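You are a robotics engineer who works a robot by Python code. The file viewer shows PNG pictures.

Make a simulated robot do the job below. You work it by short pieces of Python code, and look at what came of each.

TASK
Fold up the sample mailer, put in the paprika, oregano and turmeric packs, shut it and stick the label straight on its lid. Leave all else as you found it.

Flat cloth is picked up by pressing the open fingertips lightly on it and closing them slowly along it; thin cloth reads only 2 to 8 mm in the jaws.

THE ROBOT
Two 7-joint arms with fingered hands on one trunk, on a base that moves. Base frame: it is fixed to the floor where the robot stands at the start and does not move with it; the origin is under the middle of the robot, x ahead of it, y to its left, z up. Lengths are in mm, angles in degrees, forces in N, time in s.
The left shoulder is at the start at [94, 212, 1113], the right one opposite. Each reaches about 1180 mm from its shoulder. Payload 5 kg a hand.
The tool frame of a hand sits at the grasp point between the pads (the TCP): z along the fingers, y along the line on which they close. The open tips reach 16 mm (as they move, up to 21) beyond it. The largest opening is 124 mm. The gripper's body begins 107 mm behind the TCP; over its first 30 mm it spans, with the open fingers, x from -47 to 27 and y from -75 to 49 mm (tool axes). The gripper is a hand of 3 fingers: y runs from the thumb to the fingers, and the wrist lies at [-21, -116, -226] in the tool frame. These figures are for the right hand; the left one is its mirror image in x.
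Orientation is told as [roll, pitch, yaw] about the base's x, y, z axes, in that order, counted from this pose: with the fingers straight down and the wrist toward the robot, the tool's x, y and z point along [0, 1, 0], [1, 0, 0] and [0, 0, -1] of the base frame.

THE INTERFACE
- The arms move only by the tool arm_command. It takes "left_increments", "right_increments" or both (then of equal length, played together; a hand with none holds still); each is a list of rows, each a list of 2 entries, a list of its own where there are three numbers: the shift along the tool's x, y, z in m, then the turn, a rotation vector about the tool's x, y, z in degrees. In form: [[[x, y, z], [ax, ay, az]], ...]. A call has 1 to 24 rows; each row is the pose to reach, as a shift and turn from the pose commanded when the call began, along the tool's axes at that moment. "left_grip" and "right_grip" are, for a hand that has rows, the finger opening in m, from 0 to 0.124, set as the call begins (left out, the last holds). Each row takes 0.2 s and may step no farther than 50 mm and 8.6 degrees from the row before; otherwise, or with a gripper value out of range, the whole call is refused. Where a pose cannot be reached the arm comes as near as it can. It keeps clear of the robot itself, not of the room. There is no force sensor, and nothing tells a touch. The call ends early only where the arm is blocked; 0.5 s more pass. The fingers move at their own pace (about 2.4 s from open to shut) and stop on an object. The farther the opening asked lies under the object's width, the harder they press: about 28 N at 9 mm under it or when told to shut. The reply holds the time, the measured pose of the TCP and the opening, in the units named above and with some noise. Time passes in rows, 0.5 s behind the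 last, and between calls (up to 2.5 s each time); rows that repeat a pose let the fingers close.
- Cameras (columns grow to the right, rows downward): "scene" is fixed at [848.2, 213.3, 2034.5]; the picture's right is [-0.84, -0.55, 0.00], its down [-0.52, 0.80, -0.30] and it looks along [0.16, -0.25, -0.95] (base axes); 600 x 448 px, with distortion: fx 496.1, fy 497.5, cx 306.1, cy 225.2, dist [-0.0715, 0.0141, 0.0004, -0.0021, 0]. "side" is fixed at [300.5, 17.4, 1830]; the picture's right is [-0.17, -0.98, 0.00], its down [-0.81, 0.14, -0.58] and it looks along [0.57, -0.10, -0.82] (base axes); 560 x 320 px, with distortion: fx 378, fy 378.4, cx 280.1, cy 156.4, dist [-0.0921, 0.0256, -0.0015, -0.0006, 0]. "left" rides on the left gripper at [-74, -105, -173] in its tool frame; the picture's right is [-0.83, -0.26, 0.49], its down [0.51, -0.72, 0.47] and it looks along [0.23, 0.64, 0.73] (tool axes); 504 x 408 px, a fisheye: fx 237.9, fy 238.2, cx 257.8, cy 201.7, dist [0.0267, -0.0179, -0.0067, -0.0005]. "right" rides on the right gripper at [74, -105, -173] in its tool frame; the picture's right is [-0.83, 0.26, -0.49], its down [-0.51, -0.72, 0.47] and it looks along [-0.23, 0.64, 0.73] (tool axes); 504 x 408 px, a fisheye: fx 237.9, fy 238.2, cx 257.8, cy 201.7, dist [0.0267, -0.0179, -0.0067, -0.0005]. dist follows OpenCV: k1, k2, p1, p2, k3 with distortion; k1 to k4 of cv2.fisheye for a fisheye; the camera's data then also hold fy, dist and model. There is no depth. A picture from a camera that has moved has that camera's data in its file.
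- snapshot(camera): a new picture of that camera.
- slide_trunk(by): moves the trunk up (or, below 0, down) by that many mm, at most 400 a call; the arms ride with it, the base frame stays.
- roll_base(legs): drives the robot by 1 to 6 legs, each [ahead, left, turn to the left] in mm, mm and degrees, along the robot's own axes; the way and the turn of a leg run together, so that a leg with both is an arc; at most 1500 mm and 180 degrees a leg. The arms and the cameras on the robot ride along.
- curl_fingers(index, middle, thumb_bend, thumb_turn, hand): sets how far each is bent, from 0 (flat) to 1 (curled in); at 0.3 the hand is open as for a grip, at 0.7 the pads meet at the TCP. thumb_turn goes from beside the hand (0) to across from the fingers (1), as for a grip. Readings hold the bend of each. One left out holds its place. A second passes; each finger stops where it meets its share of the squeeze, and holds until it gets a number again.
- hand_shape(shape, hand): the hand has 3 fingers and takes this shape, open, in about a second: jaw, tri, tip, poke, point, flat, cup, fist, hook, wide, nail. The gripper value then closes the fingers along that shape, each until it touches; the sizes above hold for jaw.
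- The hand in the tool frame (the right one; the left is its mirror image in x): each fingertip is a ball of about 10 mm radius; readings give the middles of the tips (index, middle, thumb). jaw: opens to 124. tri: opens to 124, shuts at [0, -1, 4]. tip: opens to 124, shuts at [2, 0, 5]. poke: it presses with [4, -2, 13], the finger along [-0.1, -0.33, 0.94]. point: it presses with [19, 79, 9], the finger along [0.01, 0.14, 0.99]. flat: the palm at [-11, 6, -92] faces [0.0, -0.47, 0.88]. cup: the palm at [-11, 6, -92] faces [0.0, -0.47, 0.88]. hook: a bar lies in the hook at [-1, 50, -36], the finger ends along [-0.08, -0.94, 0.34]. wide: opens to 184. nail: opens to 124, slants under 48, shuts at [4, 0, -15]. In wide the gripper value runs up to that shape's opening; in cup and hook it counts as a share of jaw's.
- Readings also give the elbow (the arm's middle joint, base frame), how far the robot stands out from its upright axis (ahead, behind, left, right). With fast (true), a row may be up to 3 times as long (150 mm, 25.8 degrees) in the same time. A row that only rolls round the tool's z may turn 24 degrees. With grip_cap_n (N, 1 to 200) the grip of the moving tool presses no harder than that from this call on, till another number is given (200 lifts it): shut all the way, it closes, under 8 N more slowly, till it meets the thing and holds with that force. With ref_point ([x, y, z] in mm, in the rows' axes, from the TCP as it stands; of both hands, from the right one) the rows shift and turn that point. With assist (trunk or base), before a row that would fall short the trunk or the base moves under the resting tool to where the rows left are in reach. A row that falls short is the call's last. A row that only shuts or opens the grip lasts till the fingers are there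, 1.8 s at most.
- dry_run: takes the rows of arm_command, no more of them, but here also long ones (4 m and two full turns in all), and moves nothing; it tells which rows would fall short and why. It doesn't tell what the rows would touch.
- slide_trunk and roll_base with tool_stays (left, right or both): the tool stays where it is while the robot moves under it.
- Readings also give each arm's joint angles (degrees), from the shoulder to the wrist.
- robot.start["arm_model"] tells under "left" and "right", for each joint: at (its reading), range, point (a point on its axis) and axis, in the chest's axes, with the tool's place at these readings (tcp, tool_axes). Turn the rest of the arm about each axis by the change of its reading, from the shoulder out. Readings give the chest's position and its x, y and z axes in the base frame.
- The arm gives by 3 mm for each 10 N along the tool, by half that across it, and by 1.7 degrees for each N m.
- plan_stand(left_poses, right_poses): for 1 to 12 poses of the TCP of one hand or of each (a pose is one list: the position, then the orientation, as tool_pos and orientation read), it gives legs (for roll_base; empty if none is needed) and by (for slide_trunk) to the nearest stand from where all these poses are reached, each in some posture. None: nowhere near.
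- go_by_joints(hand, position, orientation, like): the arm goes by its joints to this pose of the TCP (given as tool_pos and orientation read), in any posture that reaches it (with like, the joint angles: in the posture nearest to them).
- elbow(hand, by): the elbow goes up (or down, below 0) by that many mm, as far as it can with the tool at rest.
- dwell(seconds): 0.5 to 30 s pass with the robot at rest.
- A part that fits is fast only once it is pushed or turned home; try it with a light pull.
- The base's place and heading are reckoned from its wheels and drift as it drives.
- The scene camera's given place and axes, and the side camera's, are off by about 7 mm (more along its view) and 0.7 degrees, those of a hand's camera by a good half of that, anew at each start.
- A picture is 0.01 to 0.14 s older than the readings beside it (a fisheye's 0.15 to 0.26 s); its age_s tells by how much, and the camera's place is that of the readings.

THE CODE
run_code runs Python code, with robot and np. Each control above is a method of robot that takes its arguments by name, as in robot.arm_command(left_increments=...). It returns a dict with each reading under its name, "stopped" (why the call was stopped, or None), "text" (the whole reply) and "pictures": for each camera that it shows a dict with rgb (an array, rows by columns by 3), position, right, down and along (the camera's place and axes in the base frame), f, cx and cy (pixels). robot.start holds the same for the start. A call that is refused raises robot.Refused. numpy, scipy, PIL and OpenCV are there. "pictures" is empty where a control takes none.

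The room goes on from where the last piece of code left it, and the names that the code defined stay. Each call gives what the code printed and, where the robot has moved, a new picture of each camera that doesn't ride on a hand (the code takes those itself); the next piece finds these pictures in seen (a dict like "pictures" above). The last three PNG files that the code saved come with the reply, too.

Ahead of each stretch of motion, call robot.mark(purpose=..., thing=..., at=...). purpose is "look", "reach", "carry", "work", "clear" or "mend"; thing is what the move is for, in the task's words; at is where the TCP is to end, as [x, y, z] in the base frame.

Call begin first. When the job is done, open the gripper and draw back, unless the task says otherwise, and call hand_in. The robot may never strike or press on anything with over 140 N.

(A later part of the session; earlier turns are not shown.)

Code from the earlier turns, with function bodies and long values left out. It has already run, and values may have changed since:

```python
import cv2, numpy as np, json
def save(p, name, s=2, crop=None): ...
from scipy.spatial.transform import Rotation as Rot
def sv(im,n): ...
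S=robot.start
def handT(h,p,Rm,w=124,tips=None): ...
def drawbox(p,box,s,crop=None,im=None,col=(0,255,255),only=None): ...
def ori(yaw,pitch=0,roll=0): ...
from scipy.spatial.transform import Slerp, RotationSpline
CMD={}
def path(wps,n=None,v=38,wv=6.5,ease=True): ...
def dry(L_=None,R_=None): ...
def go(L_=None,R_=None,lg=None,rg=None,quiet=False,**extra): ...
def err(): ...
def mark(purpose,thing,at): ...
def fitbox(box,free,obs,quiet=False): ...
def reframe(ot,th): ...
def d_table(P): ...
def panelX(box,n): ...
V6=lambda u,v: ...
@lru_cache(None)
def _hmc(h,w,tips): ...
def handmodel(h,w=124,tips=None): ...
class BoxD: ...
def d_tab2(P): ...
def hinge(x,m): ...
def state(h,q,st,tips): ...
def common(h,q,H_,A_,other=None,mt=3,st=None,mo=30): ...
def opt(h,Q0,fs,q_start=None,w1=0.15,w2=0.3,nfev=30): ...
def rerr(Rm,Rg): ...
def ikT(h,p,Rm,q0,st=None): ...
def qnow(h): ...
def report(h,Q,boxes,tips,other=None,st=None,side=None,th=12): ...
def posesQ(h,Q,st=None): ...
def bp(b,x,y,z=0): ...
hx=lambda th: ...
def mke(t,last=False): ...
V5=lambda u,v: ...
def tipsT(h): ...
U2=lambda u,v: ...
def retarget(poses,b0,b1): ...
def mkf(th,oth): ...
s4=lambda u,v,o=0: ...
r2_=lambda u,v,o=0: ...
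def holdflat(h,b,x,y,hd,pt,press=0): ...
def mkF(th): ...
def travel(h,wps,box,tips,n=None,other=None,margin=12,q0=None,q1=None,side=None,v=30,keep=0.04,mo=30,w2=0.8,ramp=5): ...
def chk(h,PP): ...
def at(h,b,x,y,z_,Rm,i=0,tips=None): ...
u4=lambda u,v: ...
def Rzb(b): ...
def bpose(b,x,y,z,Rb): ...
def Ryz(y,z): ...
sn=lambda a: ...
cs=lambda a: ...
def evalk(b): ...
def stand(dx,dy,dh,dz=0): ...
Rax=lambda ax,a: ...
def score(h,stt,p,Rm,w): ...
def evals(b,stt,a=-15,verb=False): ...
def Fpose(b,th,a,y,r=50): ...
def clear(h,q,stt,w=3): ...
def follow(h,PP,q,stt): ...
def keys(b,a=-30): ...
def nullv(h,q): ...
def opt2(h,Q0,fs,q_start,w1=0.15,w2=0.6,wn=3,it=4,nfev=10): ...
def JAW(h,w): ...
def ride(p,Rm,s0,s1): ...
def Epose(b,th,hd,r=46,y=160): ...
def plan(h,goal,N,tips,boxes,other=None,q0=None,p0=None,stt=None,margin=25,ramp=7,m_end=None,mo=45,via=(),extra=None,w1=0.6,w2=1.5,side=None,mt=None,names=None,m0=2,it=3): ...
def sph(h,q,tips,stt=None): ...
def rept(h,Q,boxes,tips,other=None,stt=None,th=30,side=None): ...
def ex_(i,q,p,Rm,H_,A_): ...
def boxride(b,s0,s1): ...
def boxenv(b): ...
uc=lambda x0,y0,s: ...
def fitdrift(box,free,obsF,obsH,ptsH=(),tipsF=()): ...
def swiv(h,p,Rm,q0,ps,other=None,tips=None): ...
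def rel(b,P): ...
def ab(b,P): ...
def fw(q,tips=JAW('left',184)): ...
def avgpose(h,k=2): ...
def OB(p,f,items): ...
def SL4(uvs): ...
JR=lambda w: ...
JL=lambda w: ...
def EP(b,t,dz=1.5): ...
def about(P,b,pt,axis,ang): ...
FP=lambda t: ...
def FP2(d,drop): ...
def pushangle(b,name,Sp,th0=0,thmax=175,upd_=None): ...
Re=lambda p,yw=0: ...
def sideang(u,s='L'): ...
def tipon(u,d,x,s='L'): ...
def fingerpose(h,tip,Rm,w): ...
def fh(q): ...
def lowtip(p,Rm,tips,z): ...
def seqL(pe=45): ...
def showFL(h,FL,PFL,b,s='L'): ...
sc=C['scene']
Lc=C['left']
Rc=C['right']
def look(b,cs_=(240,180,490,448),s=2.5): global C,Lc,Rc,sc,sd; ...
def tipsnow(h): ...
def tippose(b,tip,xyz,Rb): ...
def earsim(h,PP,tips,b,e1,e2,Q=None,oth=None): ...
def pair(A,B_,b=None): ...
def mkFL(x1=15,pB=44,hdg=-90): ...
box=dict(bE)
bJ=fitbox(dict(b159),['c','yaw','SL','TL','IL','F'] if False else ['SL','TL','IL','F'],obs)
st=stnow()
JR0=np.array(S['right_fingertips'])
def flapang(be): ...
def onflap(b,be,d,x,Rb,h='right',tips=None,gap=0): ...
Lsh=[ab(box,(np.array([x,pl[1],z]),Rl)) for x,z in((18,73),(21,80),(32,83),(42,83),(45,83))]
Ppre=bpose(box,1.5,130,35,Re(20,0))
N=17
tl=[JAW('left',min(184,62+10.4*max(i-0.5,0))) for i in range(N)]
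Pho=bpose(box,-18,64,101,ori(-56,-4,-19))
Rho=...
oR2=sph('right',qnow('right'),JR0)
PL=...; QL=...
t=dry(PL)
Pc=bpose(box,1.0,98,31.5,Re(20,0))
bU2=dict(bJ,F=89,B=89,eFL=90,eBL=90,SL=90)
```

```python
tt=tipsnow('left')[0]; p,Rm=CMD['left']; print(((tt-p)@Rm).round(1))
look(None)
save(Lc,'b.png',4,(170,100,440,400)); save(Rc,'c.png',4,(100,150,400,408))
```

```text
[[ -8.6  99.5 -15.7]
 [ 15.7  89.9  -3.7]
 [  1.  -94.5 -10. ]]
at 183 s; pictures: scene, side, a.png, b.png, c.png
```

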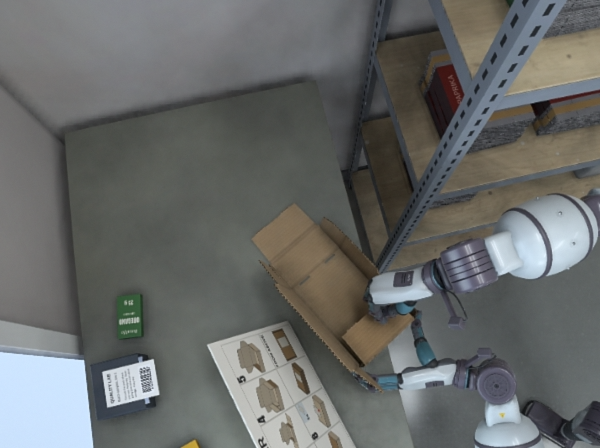

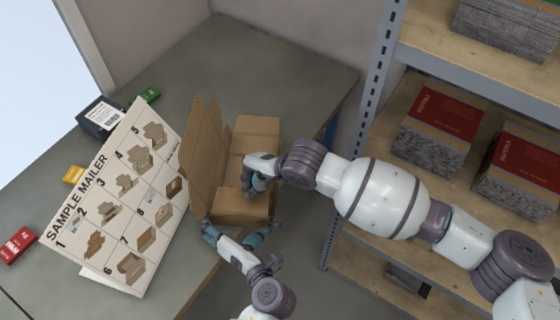

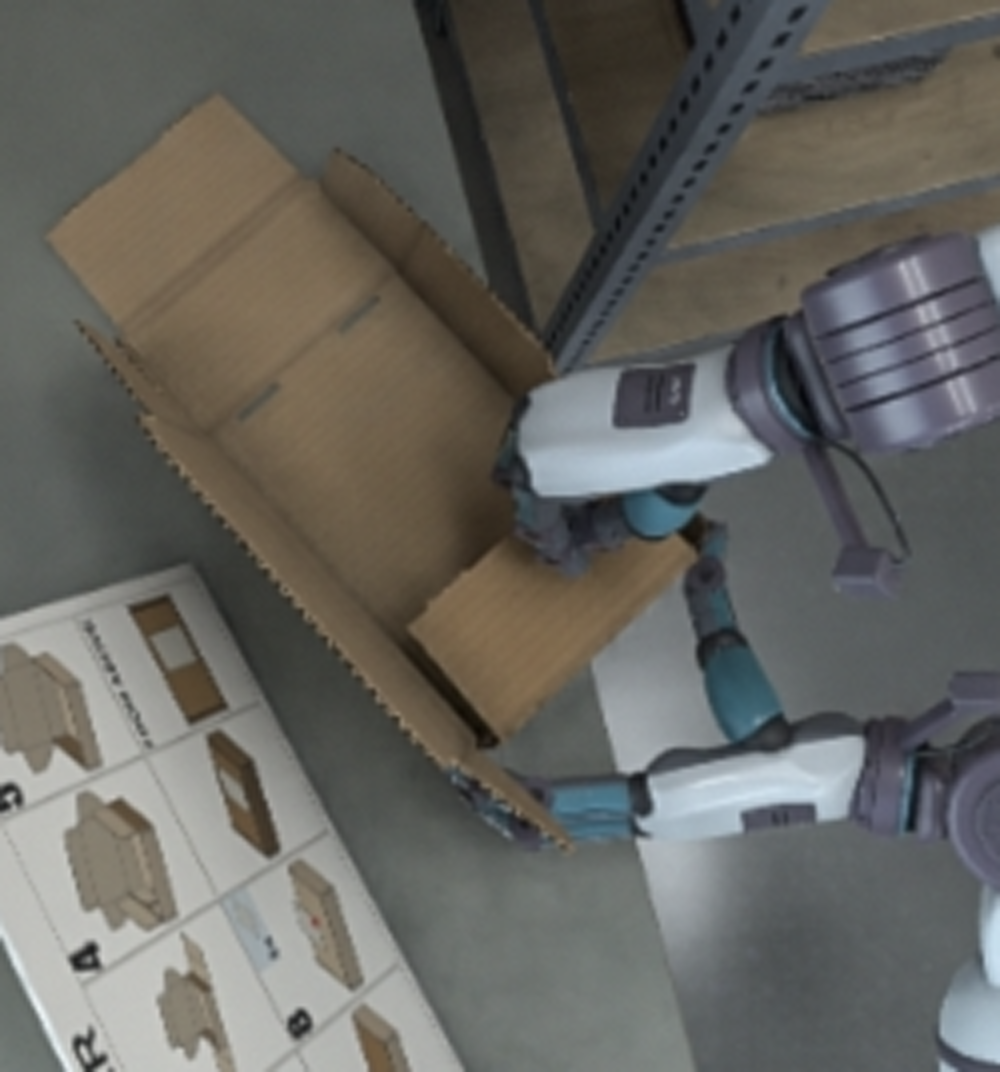

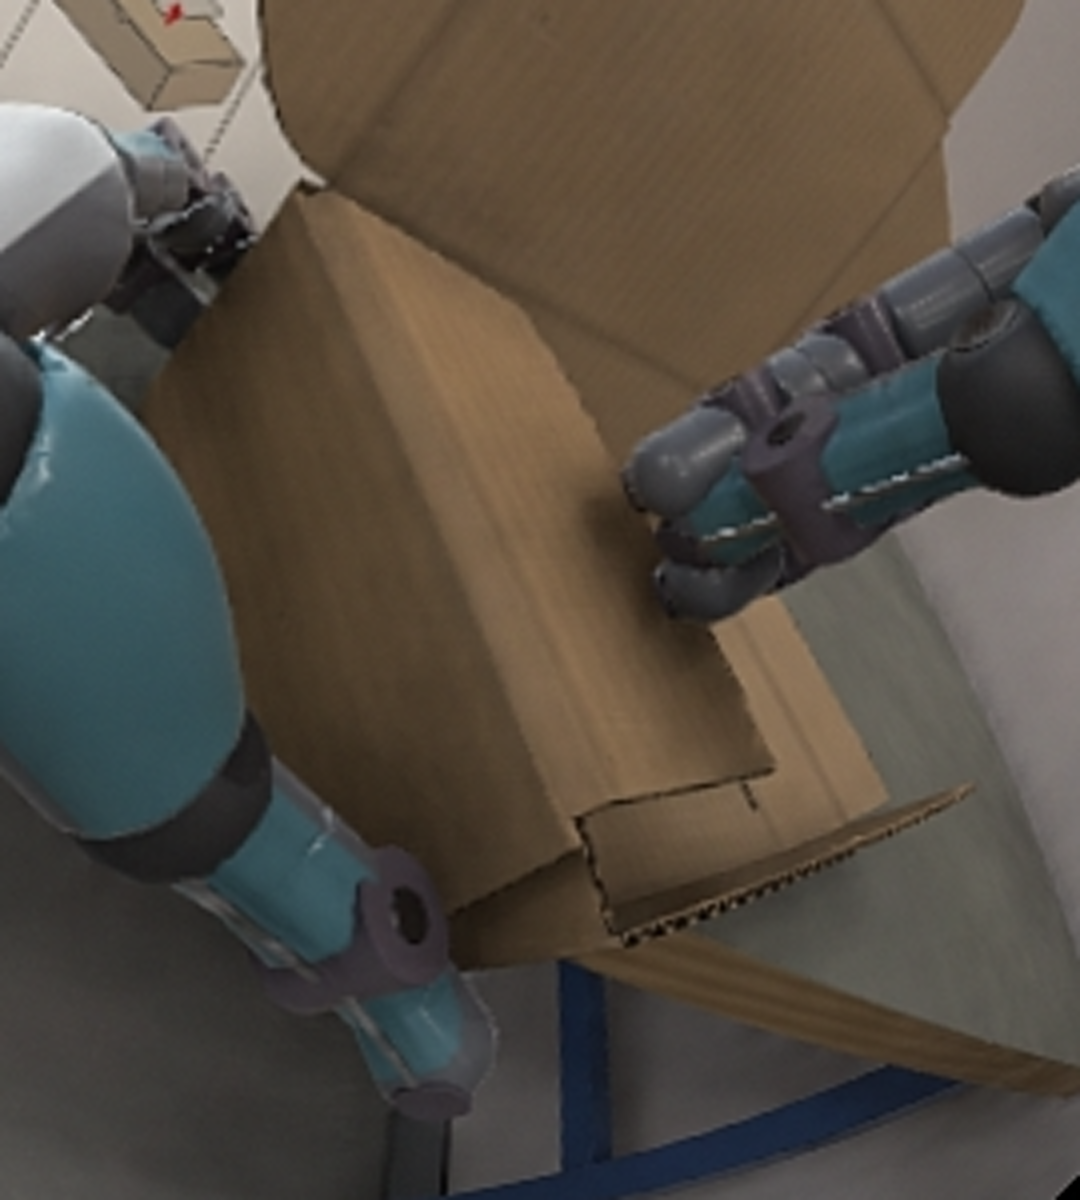

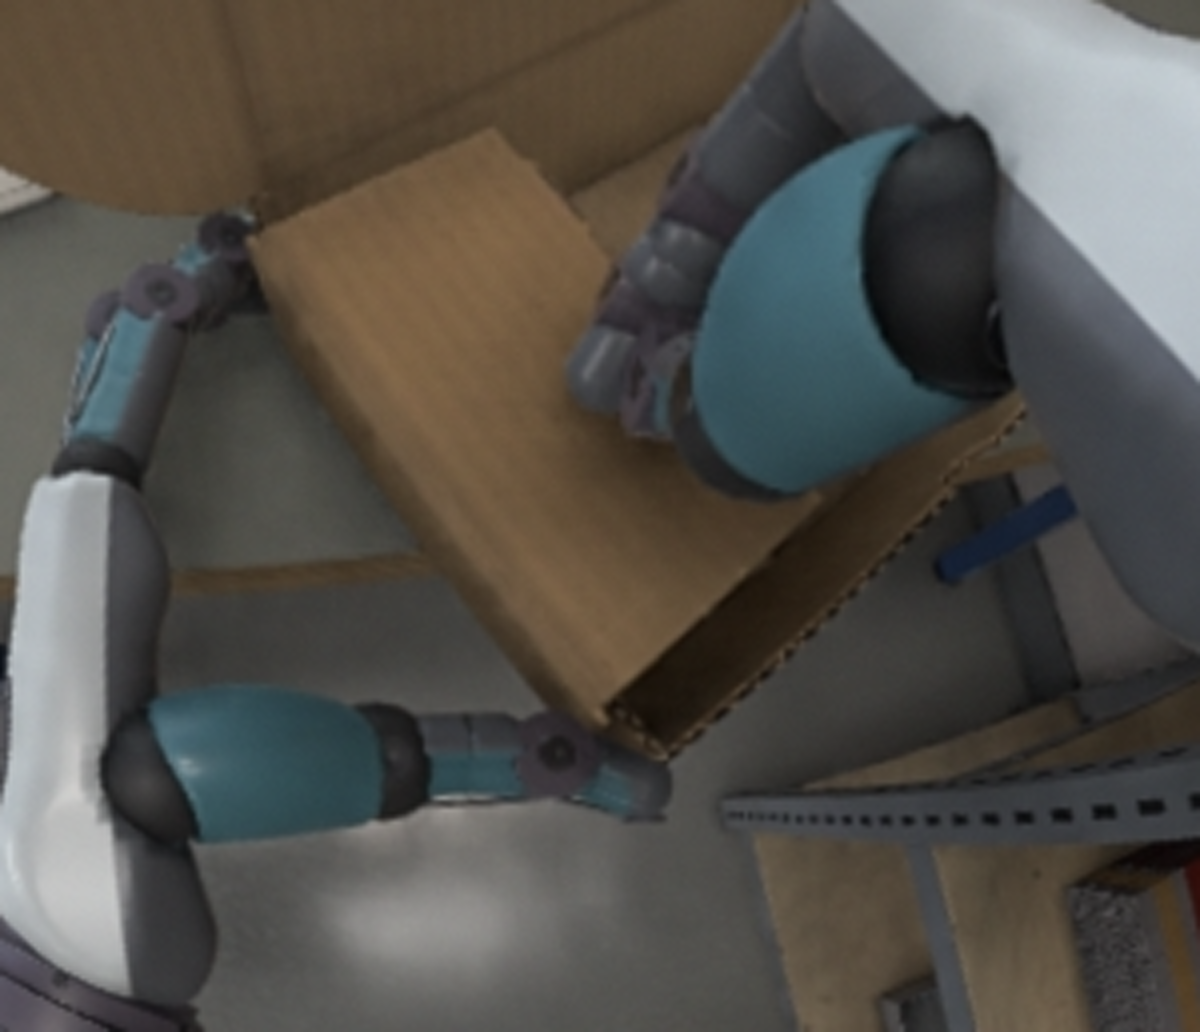

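```python
pr,Rr_=CMD['right']; Pup=(pr+[0,0,7.5],Rr_)
r=go([Pc]*3,[(pr+[0,0,4],Rr_),Pup,Pup],lg=135,grip_cap_n=14)
tt=tipsnow('left')[0]; p,Rm=CMD['left']; print(((tt-p)@Rm).round(1))
look(None)
save(Lc,'b.png',4,(170,100,440,400)); save(Rc,'c.png',4,(100,150,400,408))
```

```text
t 183.9 stopped: None base [-22.6, -51.3, -0.2]
left T [-241.2  436.    31.2] [-69.7  -0.2  24.8] w 167.4 wide q [ 39  20 -43 103 -41 -72 149] elb [-427. 1024.   25.]
right T [-247.3  398.7  108.1] [ 18.9   3.7 -29.6] w 0.0 jaw q [ 86  26 -70  87  60 -60  45] elb [-825.  350.  281.]
  left meas-cmd [ 0.9 -1.2 -0.3] [ 0.4 -0.1 -0. ] tips [[-9, 92, -12], [15, 87, -7], [1, -94, -10]]
  right meas-cmd [-2.4  0.4 -0.4] [-0.2 -0.   0.3] tips [[9, 2, 4], [-17, 7, 5], [-3, 5, -1]]
[[ -8.6  92.7 -10.1]
 [ 15.3  88.4  -5.6]
 [  0.5 -92.   -8.8]]
at 185 s; pictures: scene, side, a.png, b.png, c.png
```

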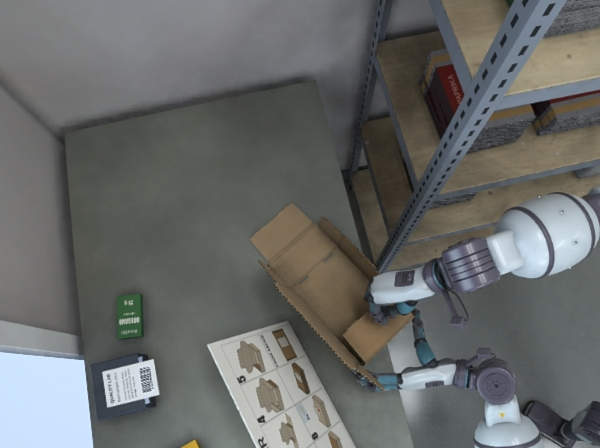

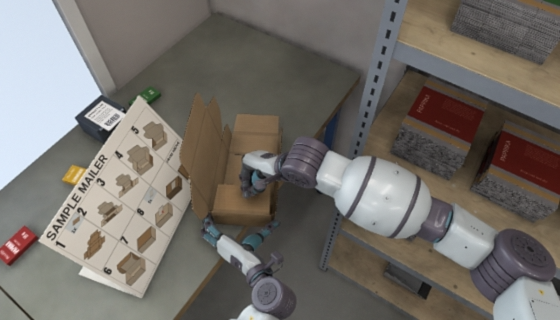

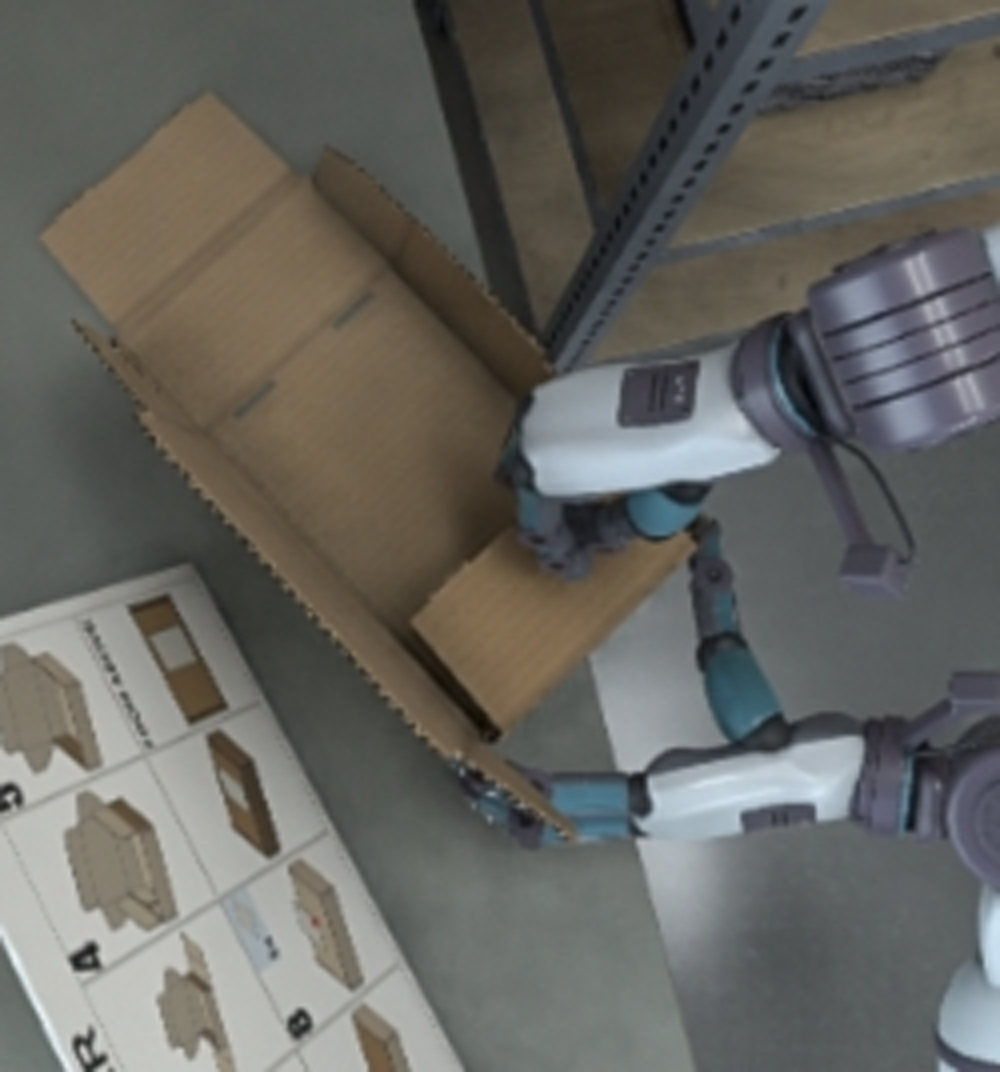

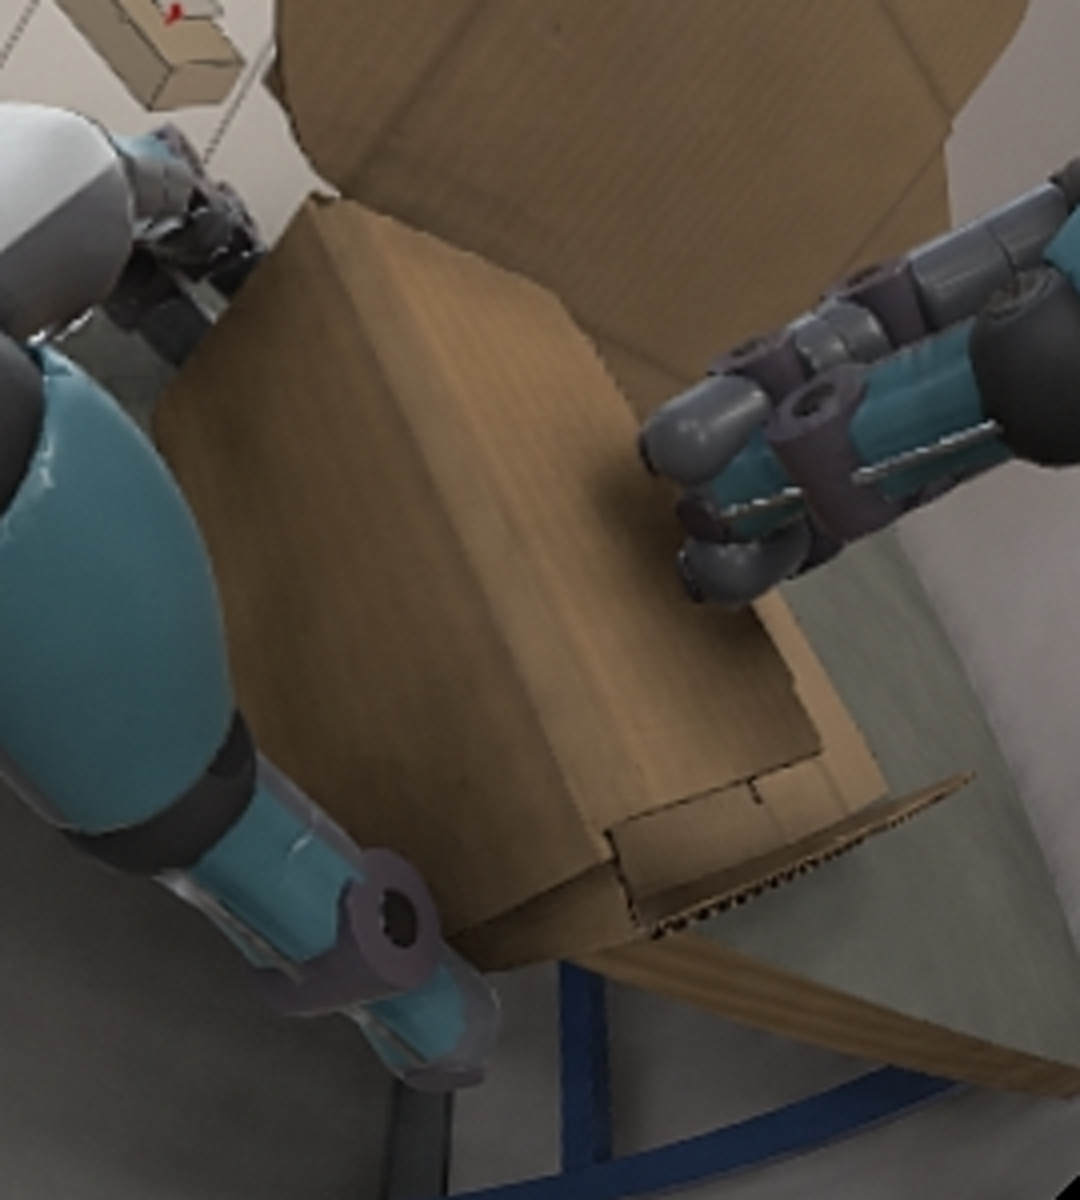

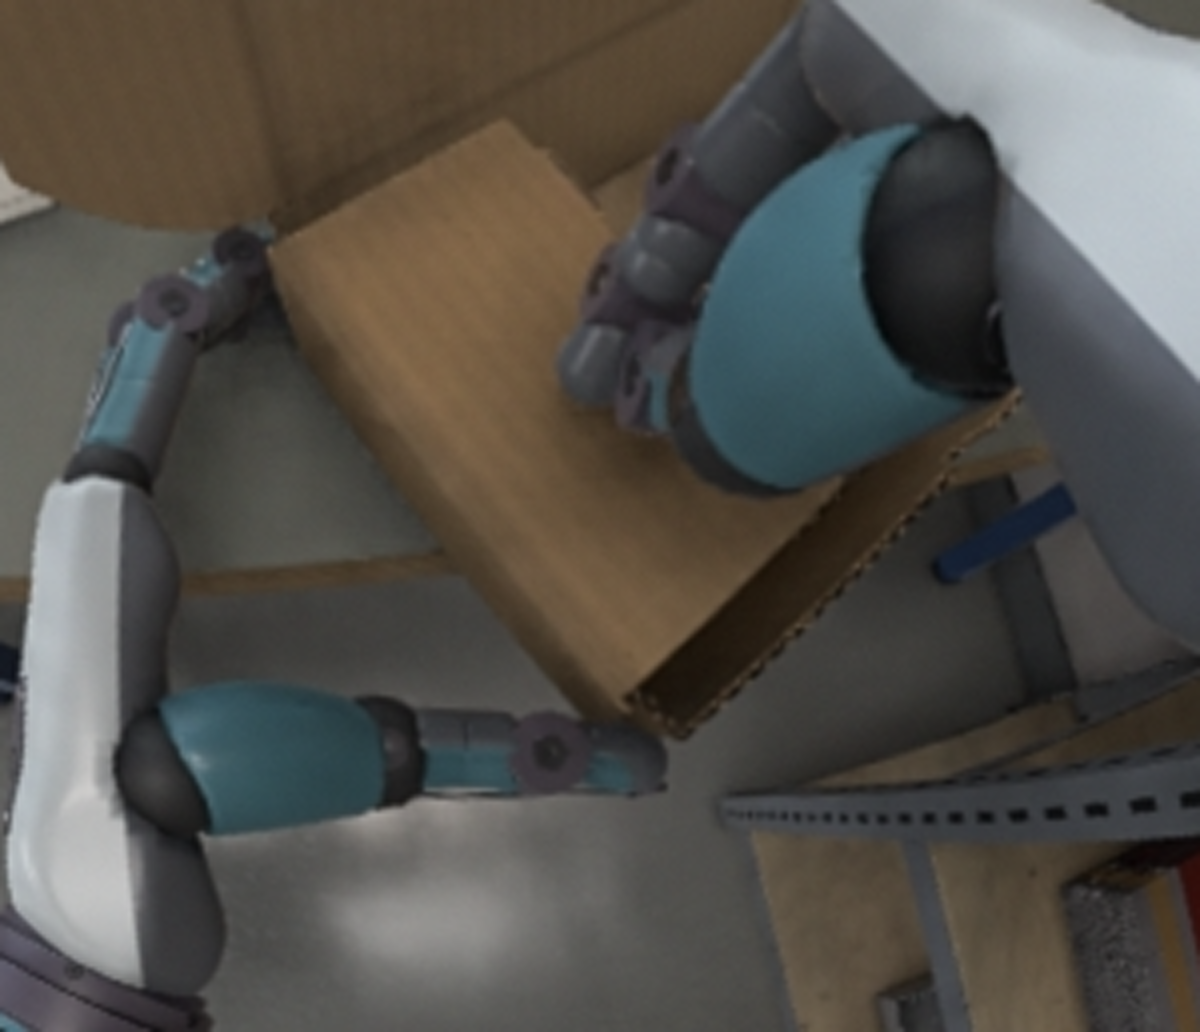

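```python
fl=uc(170,100,4); fr=uc(100,150,4); fs=uc(240,180,4)
obs=OB(sc,fs,[('IR',(71,-280),(40,238)),('IR',(-71,-280),(210,92)),('base',(76,-120),(203,428)),('SL',(77,197),(503,738)),('IL',(71,280),(412,622)),('dR',(272,-178),(75,320)),('dL',(272,178),(578,840)),('eFR',(-135,-190),(328,147))])+\
    OB(Lc,fl,[('IL',(-71,280),(820,750)),('SL',(-77,197),(612,860)),('F',(-154,118),(652,935)),('IL',(71,280),(558,295)),('SL',(77,120),(150,430)),('eFR',(-135,-190),(973,775))])+\
    OB(Rc,fr,[('IL',(71,280),(503,120)),('SL',(77,197),(270,255)),('SL',(-77,197),(622,712)),('F',(-154,118),(683,738))])
bK=fitbox(dict(bJ,F=80,B=82),['x','y','yaw','SL','TL','IL','F','B'],obs)
for t in tipsT('left'): print(rel(bK,(t,np.eye(3)))[0].round(1))
for t in tipsT('right'): print(rel(bK,(t,np.eye(3)))[0].round(1))
sv(drawbox(sc,bK,4,(240,180,490,448)),'a.png'); sv(drawbox(Lc,bK,4,(170,100,440,400)),'b.png'); sv(drawbox(Rc,bK,2.5),'c.png')
```

```text
{'c': (-192.5, 338.0), 'yaw': 28.1, 'B': 80.5, 'lid': 1.0, 'F': 78.6, 'dL': 8.5, 'eBL': 97.0, 'eFL': 97.0, 'z': 1.5, 'SL': 86.5, 'TL': 52.3, 'IL': 39.3} res [[0.3, -0.1], [0.3, -0.5], [1.5, 0.9], [1.1, -0.1], [0.2, -1.3], [-0.2, 0.2], [1.0, 0.4], [0.5, -1.0], [2.5, 0.9], [1.2, -1.1], [6.2, 0.1], [-0.8, -0.2], [2.0, -4.3], [-1.9, -0.1], [0.1, 0.5], [-1.8, -0.2], [-0.7, -0.4], [-0.8, -0.3]]
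[ 95.4 112.5  43.9]
[ 90.8 116.5  20. ]
[-89.7 123.9  33.7]
[-10.4  83.2 106.8]
[-28.9  65.7  97.6]
[-19.7  73.3 107.7]
at 185 s; pictures: a.png, b.png, c.png
```

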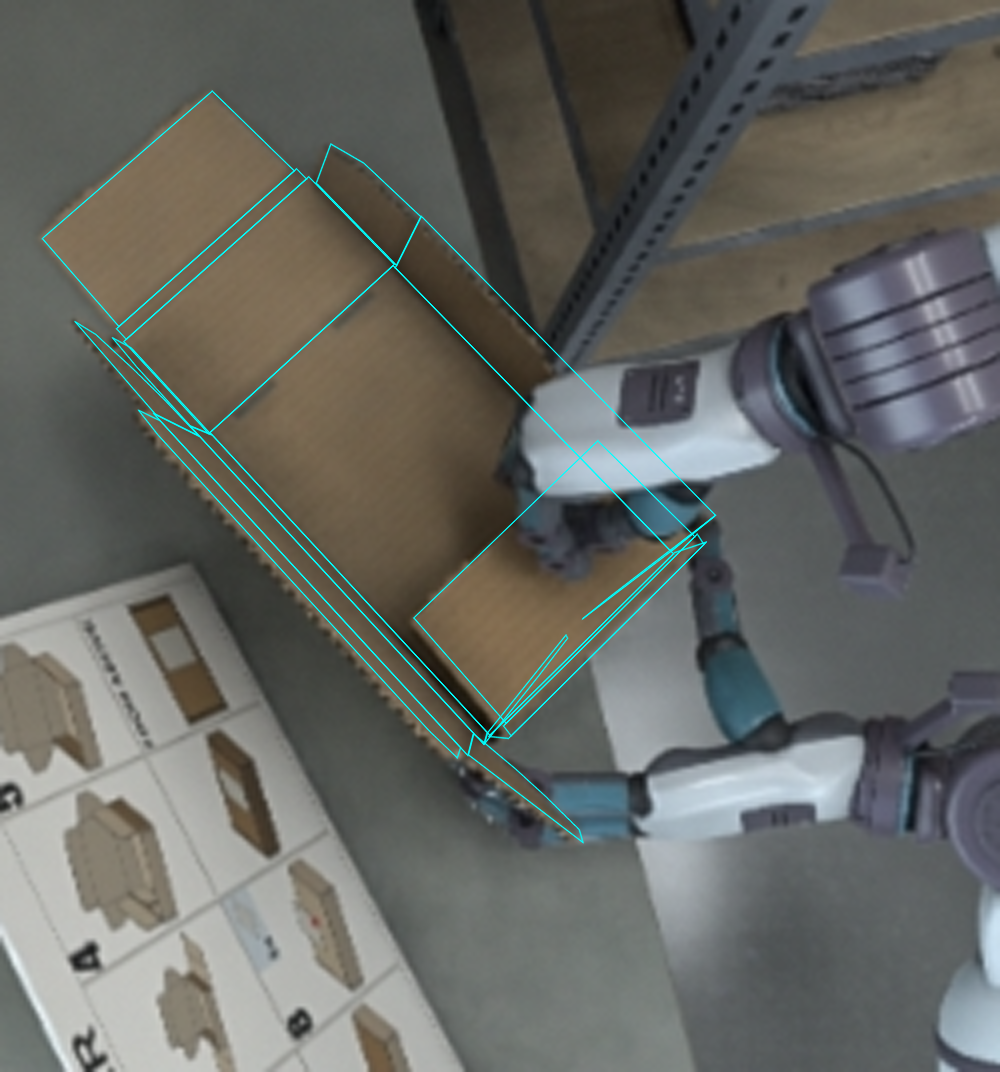

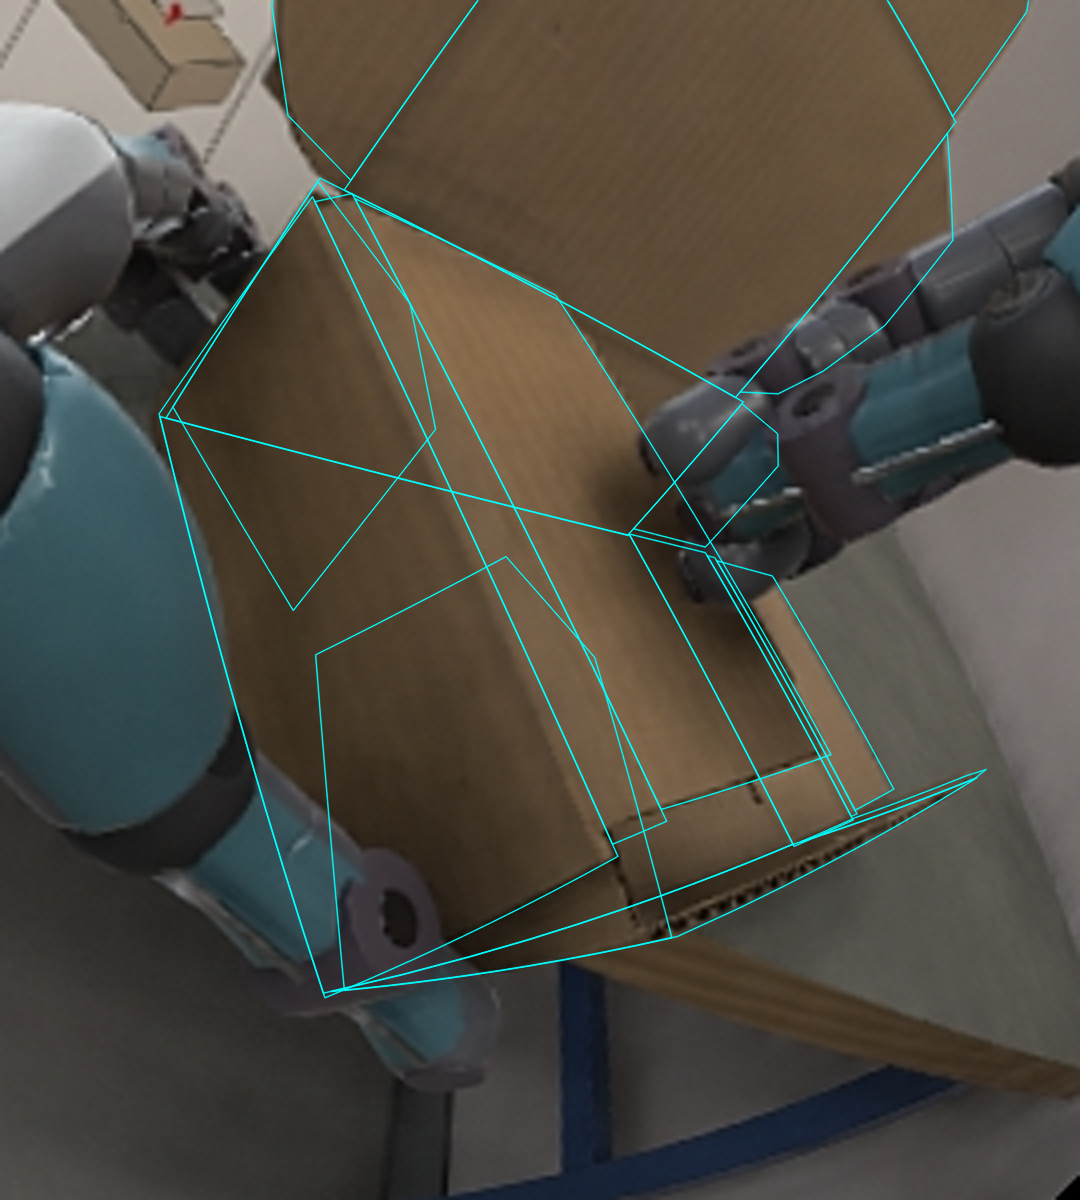

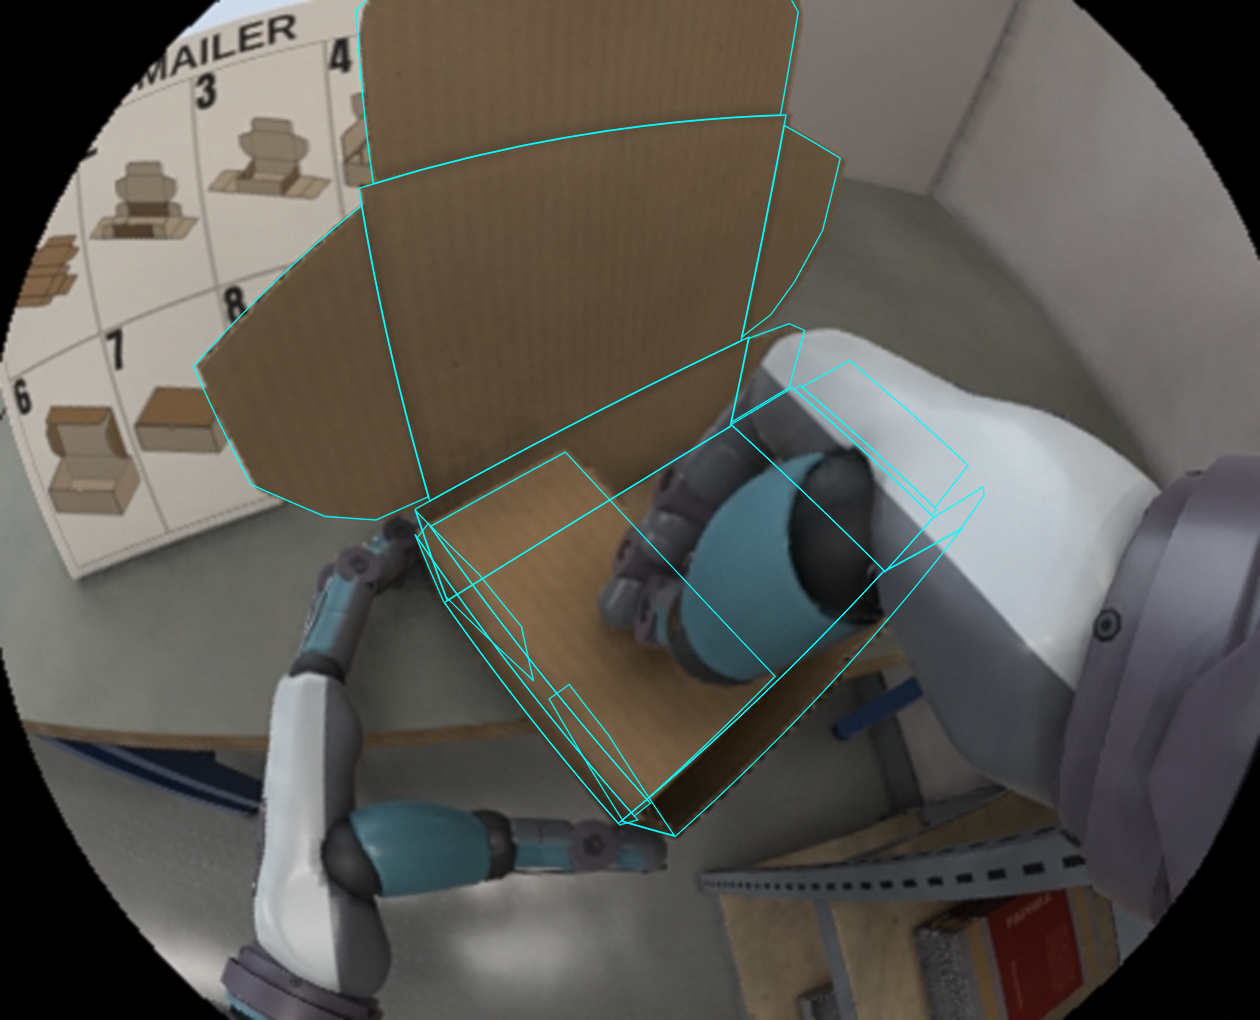

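```python
box=dict(bK); print(handmodel('right',78,JAW('right',78)).round()[8:27])
pr,Rr_=rel(box,CMD['right']); print(pr.round(1),Rr_.round(2))
JRn=np.array(S['right_fingertips']); m0=pr+Rr_@JRn[1]; print('middle tip',m0.round(1))
def midpose(xyz,Rb,w): return tippose(box,JAW('right',w)[1],xyz,Rb)
RO=[];TO=[]
hd0=-59
for i in range(11):
    w=min(78,10.4*(i+1)-2); f=min((i+1)/8,1); pit=-4-3*min(f*2,1) if i<7 else [-2,5,12,19][i-7]
    RO.append(midpose((-29.5,64-2*f,96.5),ori(hd0+(-25-hd0)*f,pit,-19+9*f),w)); TO.append(JAW('right',w))
for dx in(6,13,18): RO.append((RO[10][0]+Rzb(box)@[dx,0,0],RO[10][1])); TO.append(JAW('right',78))
oL=sph('left',qnow('left'),np.array(S['left_fingertips']))
Q,e=follow('right',RO,qnow('right'),st); print(e,chk('right',RO)); rept('right',Q,box,TO,oL,th=20)
for P_,t in zip(RO,TO): print([rel(box,(P_[0]+P_[1]@x,P_[1]))[0].round().tolist() for x in t])
```

```text
[[  13.   50.  -72.   14.]
 [  12.   59.  -55.   14.]
 [  11.   66.  -41.   14.]
 [  10.   60.  -25.   12.]
 [   9.   54.  -10.   11.]
 [   9.   48.    5.   10.]
 [ -18.   50.  -72.   14.]
 [ -17.   59.  -55.   14.]
 [ -17.   66.  -41.   14.]
 [ -17.   60.  -25.   12.]
 [ -16.   54.  -10.   11.]
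 [ -16.   49.    5.   10.]
 [   2.  -33. -105.   20.]
 [   2.  -41.  -85.   21.]
 [   1.  -49.  -66.   18.]
 [   1.  -57.  -46.   13.]
 [   1.  -54.  -30.   12.]
 [   0.  -52.  -15.   13.]
 [   0.  -49.    3.   10.]]
[-17.9  77.9 108.5] [[ 0.81  0.53  0.24]
 [ 0.48 -0.85  0.23]
 [ 0.33 -0.07 -0.94]]
middle tip [-27.   64.3  97.9]
0.05828198171247999 (10, np.float64(7.0))
0 [-27, 83, 107] [87, 26, -70, 85, 64, -61, 38] oth:71 | eFL:19#26 IL:-0#19
1 [-31, 87, 108] [88, 26, -70, 84, 67, -61, 32] oth:64 | eFL:15#26 TL:16#26 IL:-0#19
2 [-36, 90, 108] [88, 26, -70, 83, 70, -62, 27] oth:58 | eFL:16#26 TL:15#26 IL:-0#19
3 [-42, 92, 109] [89, 26, -71, 83, 73, -63, 21] oth:54 | eFL:19#26 TL:15#26 IL:-0#19
4 [-48, 94, 109] [89, 26, -71, 82, 75, -64, 16] oth:52 | TL:16#26 IL:-0#19
5 [-55, 95, 110] [89, 26, -71, 82, 77, -65, 10] oth:52 | TL:20#26 IL:-0#19
6 [-62, 96, 110] [90, 27, -71, 82, 79, -65, 5] oth:54 | IL:-0#19
7 [-68, 96, 106] [87, 29, -70, 84, 79, -61, 0] oth:51 | IL:-0#19
8 [-68, 97, 100] [84, 32, -68, 88, 77, -54, 0] oth:40 | F:14#26 eFL:15#26 IL:-0#19
9 [-67, 98, 94] [80, 34, -66, 91, 75, -47, 0] oth:29 | F:7#26 eFL:8#26 IL:-0#19
10 [-65, 98, 88] [76, 35, -64, 93, 74, -39, -1] oth:18 | F:5#26 eFL:5#26 SL:18#26 IL:-0#19
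11 [-59, 98, 88] [77, 35, -65, 92, 73, -39, 0] oth:16 | F:-1#26 eFL:-1#26 SL:12#26 TL:16#26 IL:-0#19
12 [-52, 98, 88] [77, 34, -65, 92, 73, -39, 0] oth:14 | F:-7#26 eFL:-7#26 SL:5#26 TL:9#26 IL:-0#19
13 [-47, 98, 88] [77, 33, -65, 92, 72, -39, 0] oth:13 | F:-7#26 eFL:-8#26 SL:0#26 TL:5#26 IL:-0#19
[[-11.0, 77.0, 104.0], [-30.0, 64.0, 96.0], [-35.0, 95.0, 106.0]]
[[-12.0, 78.0, 103.0], [-30.0, 64.0, 96.0], [-44.0, 102.0, 107.0]]
[[-13.0, 80.0, 103.0], [-29.0, 63.0, 96.0], [-54.0, 108.0, 108.0]]
[[-14.0, 81.0, 103.0], [-29.0, 63.0, 96.0], [-65.0, 113.0, 110.0]]
[[-15.0, 82.0, 102.0], [-29.0, 63.0, 96.0], [-77.0, 116.0, 111.0]]
[[-17.0, 83.0, 102.0], [-29.0, 63.0, 96.0], [-89.0, 118.0, 111.0]]
[[-18.0, 84.0, 101.0], [-29.0, 62.0, 96.0], [-102.0, 118.0, 112.0]]
[[-20.0, 84.0, 101.0], [-29.0, 62.0, 96.0], [-112.0, 117.0, 105.0]]
[[-20.0, 84.0, 101.0], [-30.0, 62.0, 96.0], [-111.0, 119.0, 93.0]]
[[-20.0, 84.0, 101.0], [-29.0, 62.0, 96.0], [-109.0, 120.0, 81.0]]
[[-20.0, 84.0, 101.0], [-30.0, 62.0, 96.0], [-106.0, 121.0, 70.0]]
[[-14.0, 84.0, 101.0], [-24.0, 62.0, 96.0], [-100.0, 121.0, 70.0]]
[[-7.0, 84.0, 101.0], [-17.0, 62.0, 96.0], [-93.0, 121.0, 70.0]]
[[-2.0, 84.0, 101.0], [-12.0, 62.0, 96.0], [-88.0, 121.0, 70.0]]
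at 185 s; pictures: none, as the robot has not moved
```

```python
RO=[];TO=[]
for i in range(11):
    w=min(78,10.4*(i+1)-2); f=min((i+1)/9,1); pit=-4-2*min(f*2,1) if i<7 else [-1,5.5,12,18.5][i-7]
    RO.append(midpose((-27.5+2*f,64-5*f,96.5),ori(hd0+(-10-hd0)*f,pit,-19+7*f),w)); TO.append(JAW('right',w))
for dx in(6,13,19.5): RO.append((RO[10][0]+Rzb(box)@[dx,0,0],RO[10][1])); TO.append(JAW('right',78))
Q,e=follow('right',RO,qnow('right'),st); print(e,chk('right',RO)); rept('right',Q[5:],box,TO[5:],oL,th=20)
for P_,t in list(zip(RO,TO))[5:]: print([rel(box,(P_[0]+P_[1]@x,P_[1]))[0].round().tolist() for x in t])
J78=JAW('right',78)
def foldpose(b,be,d,Rb,xth=-87.5,tips=J78,gap=0):
    bb=dict(b,**flapang(be)); Rm,t=panelX(bb,'IL'); n=-Rm[:,2]; p=Rm@np.array([0,206+d,0])+t; Rw=Rzb(b)@Rb
    P=p+n*12-Rw@tips[:2].mean(0); H=handT('right',P,Rw,tips=tips)[[11,12,13,17,18,19]]; dd=((H[:,:3]-p)@n-H[:,3]).min()-1.5; P=P+n*(gap-dd)
    x=rel(b,(P+Rw@tips[2],Rw))[0][0]; return P+Rzb(b)@[xth-x,0,0],Rw
bU=dict(box,F=90,B=90,eFL=90,eBL=90); DR=[];BB=[]
for be,d,hd,pit,lx in[(98,44,-10,15,13),(110,46,-9,10,14),(122,48,-8,6,16),(134,50,-6,3,18),(146,51,-4,1,20),(158,52,-3,0,22),(169,53,-2,0,24),(180,53,-1,0,25)]:
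    DR.append(foldpose(bU,be,d,Rax('x',lx)@ori(hd,pit))); BB.append(dict(bU,**flapang(be)))
Q2,e=follow('right',DR,Q[-1],st); print(e); rept('right',Q2,BB,J78,oL,th=20)
for P_ in DR: print([rel(box,(P_[0]+P_[1]@x,P_[1]))[0].round().tolist() for x in J78])
```

```text
0.06854967362711788 (8, np.float64(7.6))
0 [-56, 90, 109] [89, 25, -69, 77, 83, -65, -1] oth:55 | IL:-0#19
1 [-63, 88, 110] [89, 25, -69, 76, 86, -67, -8] oth:60 | IL:-1#19
2 [-69, 86, 106] [87, 26, -67, 77, 89, -65, -16] oth:58 | IL:-1#19
3 [-71, 83, 100] [84, 27, -64, 76, 92, -62, -25] shelf:45 oth:52 | IL:-1#19
4 [-71, 84, 95] [80, 29, -61, 79, 94, -56, -28] shelf:40 oth:42 | F:15#26 IL:-1#19
5 [-70, 85, 89] [77, 30, -59, 80, 96, -51, -31] shelf:38 oth:33 | F:13#26 IL:-1#19
6 [-64, 85, 89] [77, 30, -59, 80, 96, -51, -31] shelf:41 oth:30 | F:7#26 eFL:17#26 IL:-1#19
7 [-57, 85, 89] [77, 29, -59, 80, 96, -51, -31] shelf:44 oth:28 | F:0#26 eFL:13#26 IL:-1#19
8 [-50, 85, 89] [77, 29, -59, 79, 95, -51, -31] oth:27 | F:-6#26 eFL:11#26 IL:-1#19
[[-16.0, 82.0, 103.0], [-26.0, 61.0, 96.0], [-92.0, 108.0, 111.0]]
[[-18.0, 83.0, 102.0], [-26.0, 60.0, 96.0], [-106.0, 104.0, 111.0]]
[[-20.0, 83.0, 102.0], [-26.0, 60.0, 96.0], [-117.0, 100.0, 104.0]]
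[[-22.0, 83.0, 102.0], [-25.0, 59.0, 96.0], [-119.0, 93.0, 93.0]]
[[-22.0, 83.0, 101.0], [-26.0, 59.0, 96.0], [-117.0, 95.0, 82.0]]
[[-22.0, 83.0, 101.0], [-25.0, 59.0, 96.0], [-114.0, 97.0, 71.0]]
[[-16.0, 83.0, 101.0], [-19.0, 59.0, 96.0], [-108.0, 97.0, 71.0]]
[[-9.0, 83.0, 101.0], [-12.0, 59.0, 96.0], [-101.0, 97.0, 71.0]]
[[-2.0, 83.0, 101.0], [-6.0, 59.0, 96.0], [-95.0, 97.0, 71.0]]
0.11130261103791783
0 [-41, 81, 85] [81, 26, -62, 75, 94, -55, -28] oth:30 | F:1#26 eFL:17#26 SL:19#26 TL:16#26 IL:1#19
1 [-40, 76, 79] [83, 23, -64, 71, 94, -60, -29] oth:33 | F:1#26 IL:1#13
2 [-39, 73, 72] [85, 21, -65, 65, 96, -65, -30] oth:35 | F:1#26 IL:1#13
3 [-39, 71, 63] [86, 18, -65, 60, 98, -69, -34] table:45 oth:35 | F:1#26 IL:1#13
4 [-38, 72, 55] [87, 16, -66, 55, 99, -73, -37] table:34 oth:33 | F:1#26 IL:1#13
5 [-38, 77, 45] [87, 14, -66, 51, 100, -75, -39] table:24 oth:28 | F:1#25 IL:1#13
6 [-38, 83, 37] [86, 13, -65, 49, 102, -76, -41] table:16 oth:22 | base:13#19 F:1#25 eFL:20#13 eBL:16#13 SL:18#13 IL:1#13
7 [-38, 90, 32] [86, 13, -65, 49, 102, -77, -41] table:10 oth:15 | base:8#19 F:-2#22 eFL:13#13 eBL:8#13 SL:10#13 TL:14#10 IL:1#13
[[7.0, 79.0, 93.0], [4.0, 56.0, 87.0], [-87.0, 92.0, 72.0]]
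[[9.0, 76.0, 82.0], [6.0, 53.0, 76.0], [-88.0, 86.0, 69.0]]
[[10.0, 75.0, 73.0], [7.0, 51.0, 66.0], [-88.0, 82.0, 66.0]]
[[11.0, 75.0, 62.0], [9.0, 52.0, 55.0], [-87.0, 78.0, 60.0]]
[[11.0, 79.0, 52.0], [10.0, 56.0, 44.0], [-88.0, 77.0, 52.0]]
[[11.0, 84.0, 43.0], [10.0, 61.0, 34.0], [-88.0, 80.0, 44.0]]
[[10.0, 91.0, 36.0], [10.0, 68.0, 26.0], [-88.0, 85.0, 35.0]]
[[10.0, 100.0, 31.0], [11.0, 77.0, 20.0], [-87.0, 92.0, 30.0]]
at 185 s; pictures: none, as the robot has not moved
```

```python
RO=[];TO=[]; WG=72; J72=JAW('right',WG)
for i in range(11):
    w=min(WG,10.4*(i+1)-2); f=min((i+1)/9,1); pit=-4-2*min(f*2,1) if i<7 else [-1,6,13,20][i-7]
    RO.append(midpose((-27.5+1.5*f,64-5*f,96.5),ori(hd0+(-11-hd0)*f,pit,-19+7*f),w)); TO.append(JAW('right',w))
for dx in(6,13,19): RO.append((RO[10][0]+Rzb(box)@[dx,0,0],RO[10][1])); TO.append(J72)
Q,e=follow('right',RO,qnow('right'),st); print(e,chk('right',RO)); rept('right',Q[7:],box,TO[7:],oL,th=20)
for P_,t in list(zip(RO,TO))[7:]: print([rel(box,(P_[0]+P_[1]@x,P_[1]))[0].round().tolist() for x in t])
t=dry(None,RO)
if 'every row is in reach' in t:
    mark('work','sample mailer, front wall',RO[-1][0])
    r=go(None,RO,rg=WG); print(((tipsnow('left')[0]-CMD['left'][0])@CMD['left'][1]).round(1))
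    look(None); save(Lc,'b.png',4,(170,100,440,400))
```

```text
0.07802602511649716 (8, np.float64(7.9))
0 [-66, 86, 106] [87, 26, -67, 77, 88, -64, -15] oth:56 | IL:-1#19
1 [-68, 83, 100] [84, 28, -64, 77, 92, -61, -24] oth:50 | F:15#26 IL:-1#19
2 [-68, 84, 94] [80, 29, -61, 80, 93, -55, -27] shelf:43 oth:40 | F:9#26 eFL:20#26 IL:-1#19
3 [-67, 85, 89] [76, 31, -58, 81, 96, -49, -31] shelf:42 oth:29 | F:7#26 eFL:16#26 IL:-1#19
4 [-61, 85, 89] [76, 30, -58, 81, 95, -49, -30] shelf:45 oth:28 | F:1#26 eFL:13#26 IL:-1#19
5 [-54, 85, 89] [76, 29, -59, 80, 95, -49, -30] oth:27 | F:-6#26 eFL:11#26 IL:-1#19
6 [-48, 85, 89] [76, 29, -59, 80, 95, -49, -30] oth:27 | F:-10#26 eFL:10#26 SL:19#26 TL:18#26 IL:-1#19
[[-20.0, 83.0, 102.0], [-26.0, 60.0, 96.0], [-111.0, 100.0, 104.0]]
[[-22.0, 83.0, 102.0], [-26.0, 59.0, 96.0], [-113.0, 94.0, 92.0]]
[[-22.0, 83.0, 101.0], [-26.0, 59.0, 96.0], [-111.0, 95.0, 81.0]]
[[-22.0, 83.0, 101.0], [-26.0, 59.0, 96.0], [-108.0, 97.0, 71.0]]
[[-16.0, 83.0, 101.0], [-20.0, 59.0, 96.0], [-102.0, 97.0, 71.0]]
[[-9.0, 83.0, 101.0], [-13.0, 59.0, 96.0], [-95.0, 97.0, 71.0]]
[[-3.0, 83.0, 101.0], [-7.0, 59.0, 96.0], [-89.0, 97.0, 71.0]]
  dry: every row is in reach
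t 187.9 stopped: None base [-22.6, -51.3, -0.2]
left T [-239.9  437.4   30.5] [-70.1  -0.1  24.8] w 135.7 wide q [ 39  20 -43 103 -41 -72 149] elb [-427. 1022.   30.]
right T [-276.3  390.1   90.2] [ 12.5 -19.2  12.8] w 74.5 jaw q [ 76  29 -58  81  94 -49 -29] elb [-869.  364.  222.]
  left meas-cmd [ 2.1  0.2 -1. ] [-0.  -0.1 -0. ] tips [[-8, 79, 0], [16, 77, 2], [0, -78, -2]]
  right meas-cmd [-1.7 -0.6  1.2] [-0.3  0.3  0. ] tips [[8, 45, 6], [-15, 46, 5], [1, -48, 4]]
[[ -8.5  78.2   1.3]
 [ 16.6  78.1   2.7]
 [  0.6 -77.   -0.3]]
at 188 s; pictures: scene, side, a.png, c.png, b.png
```

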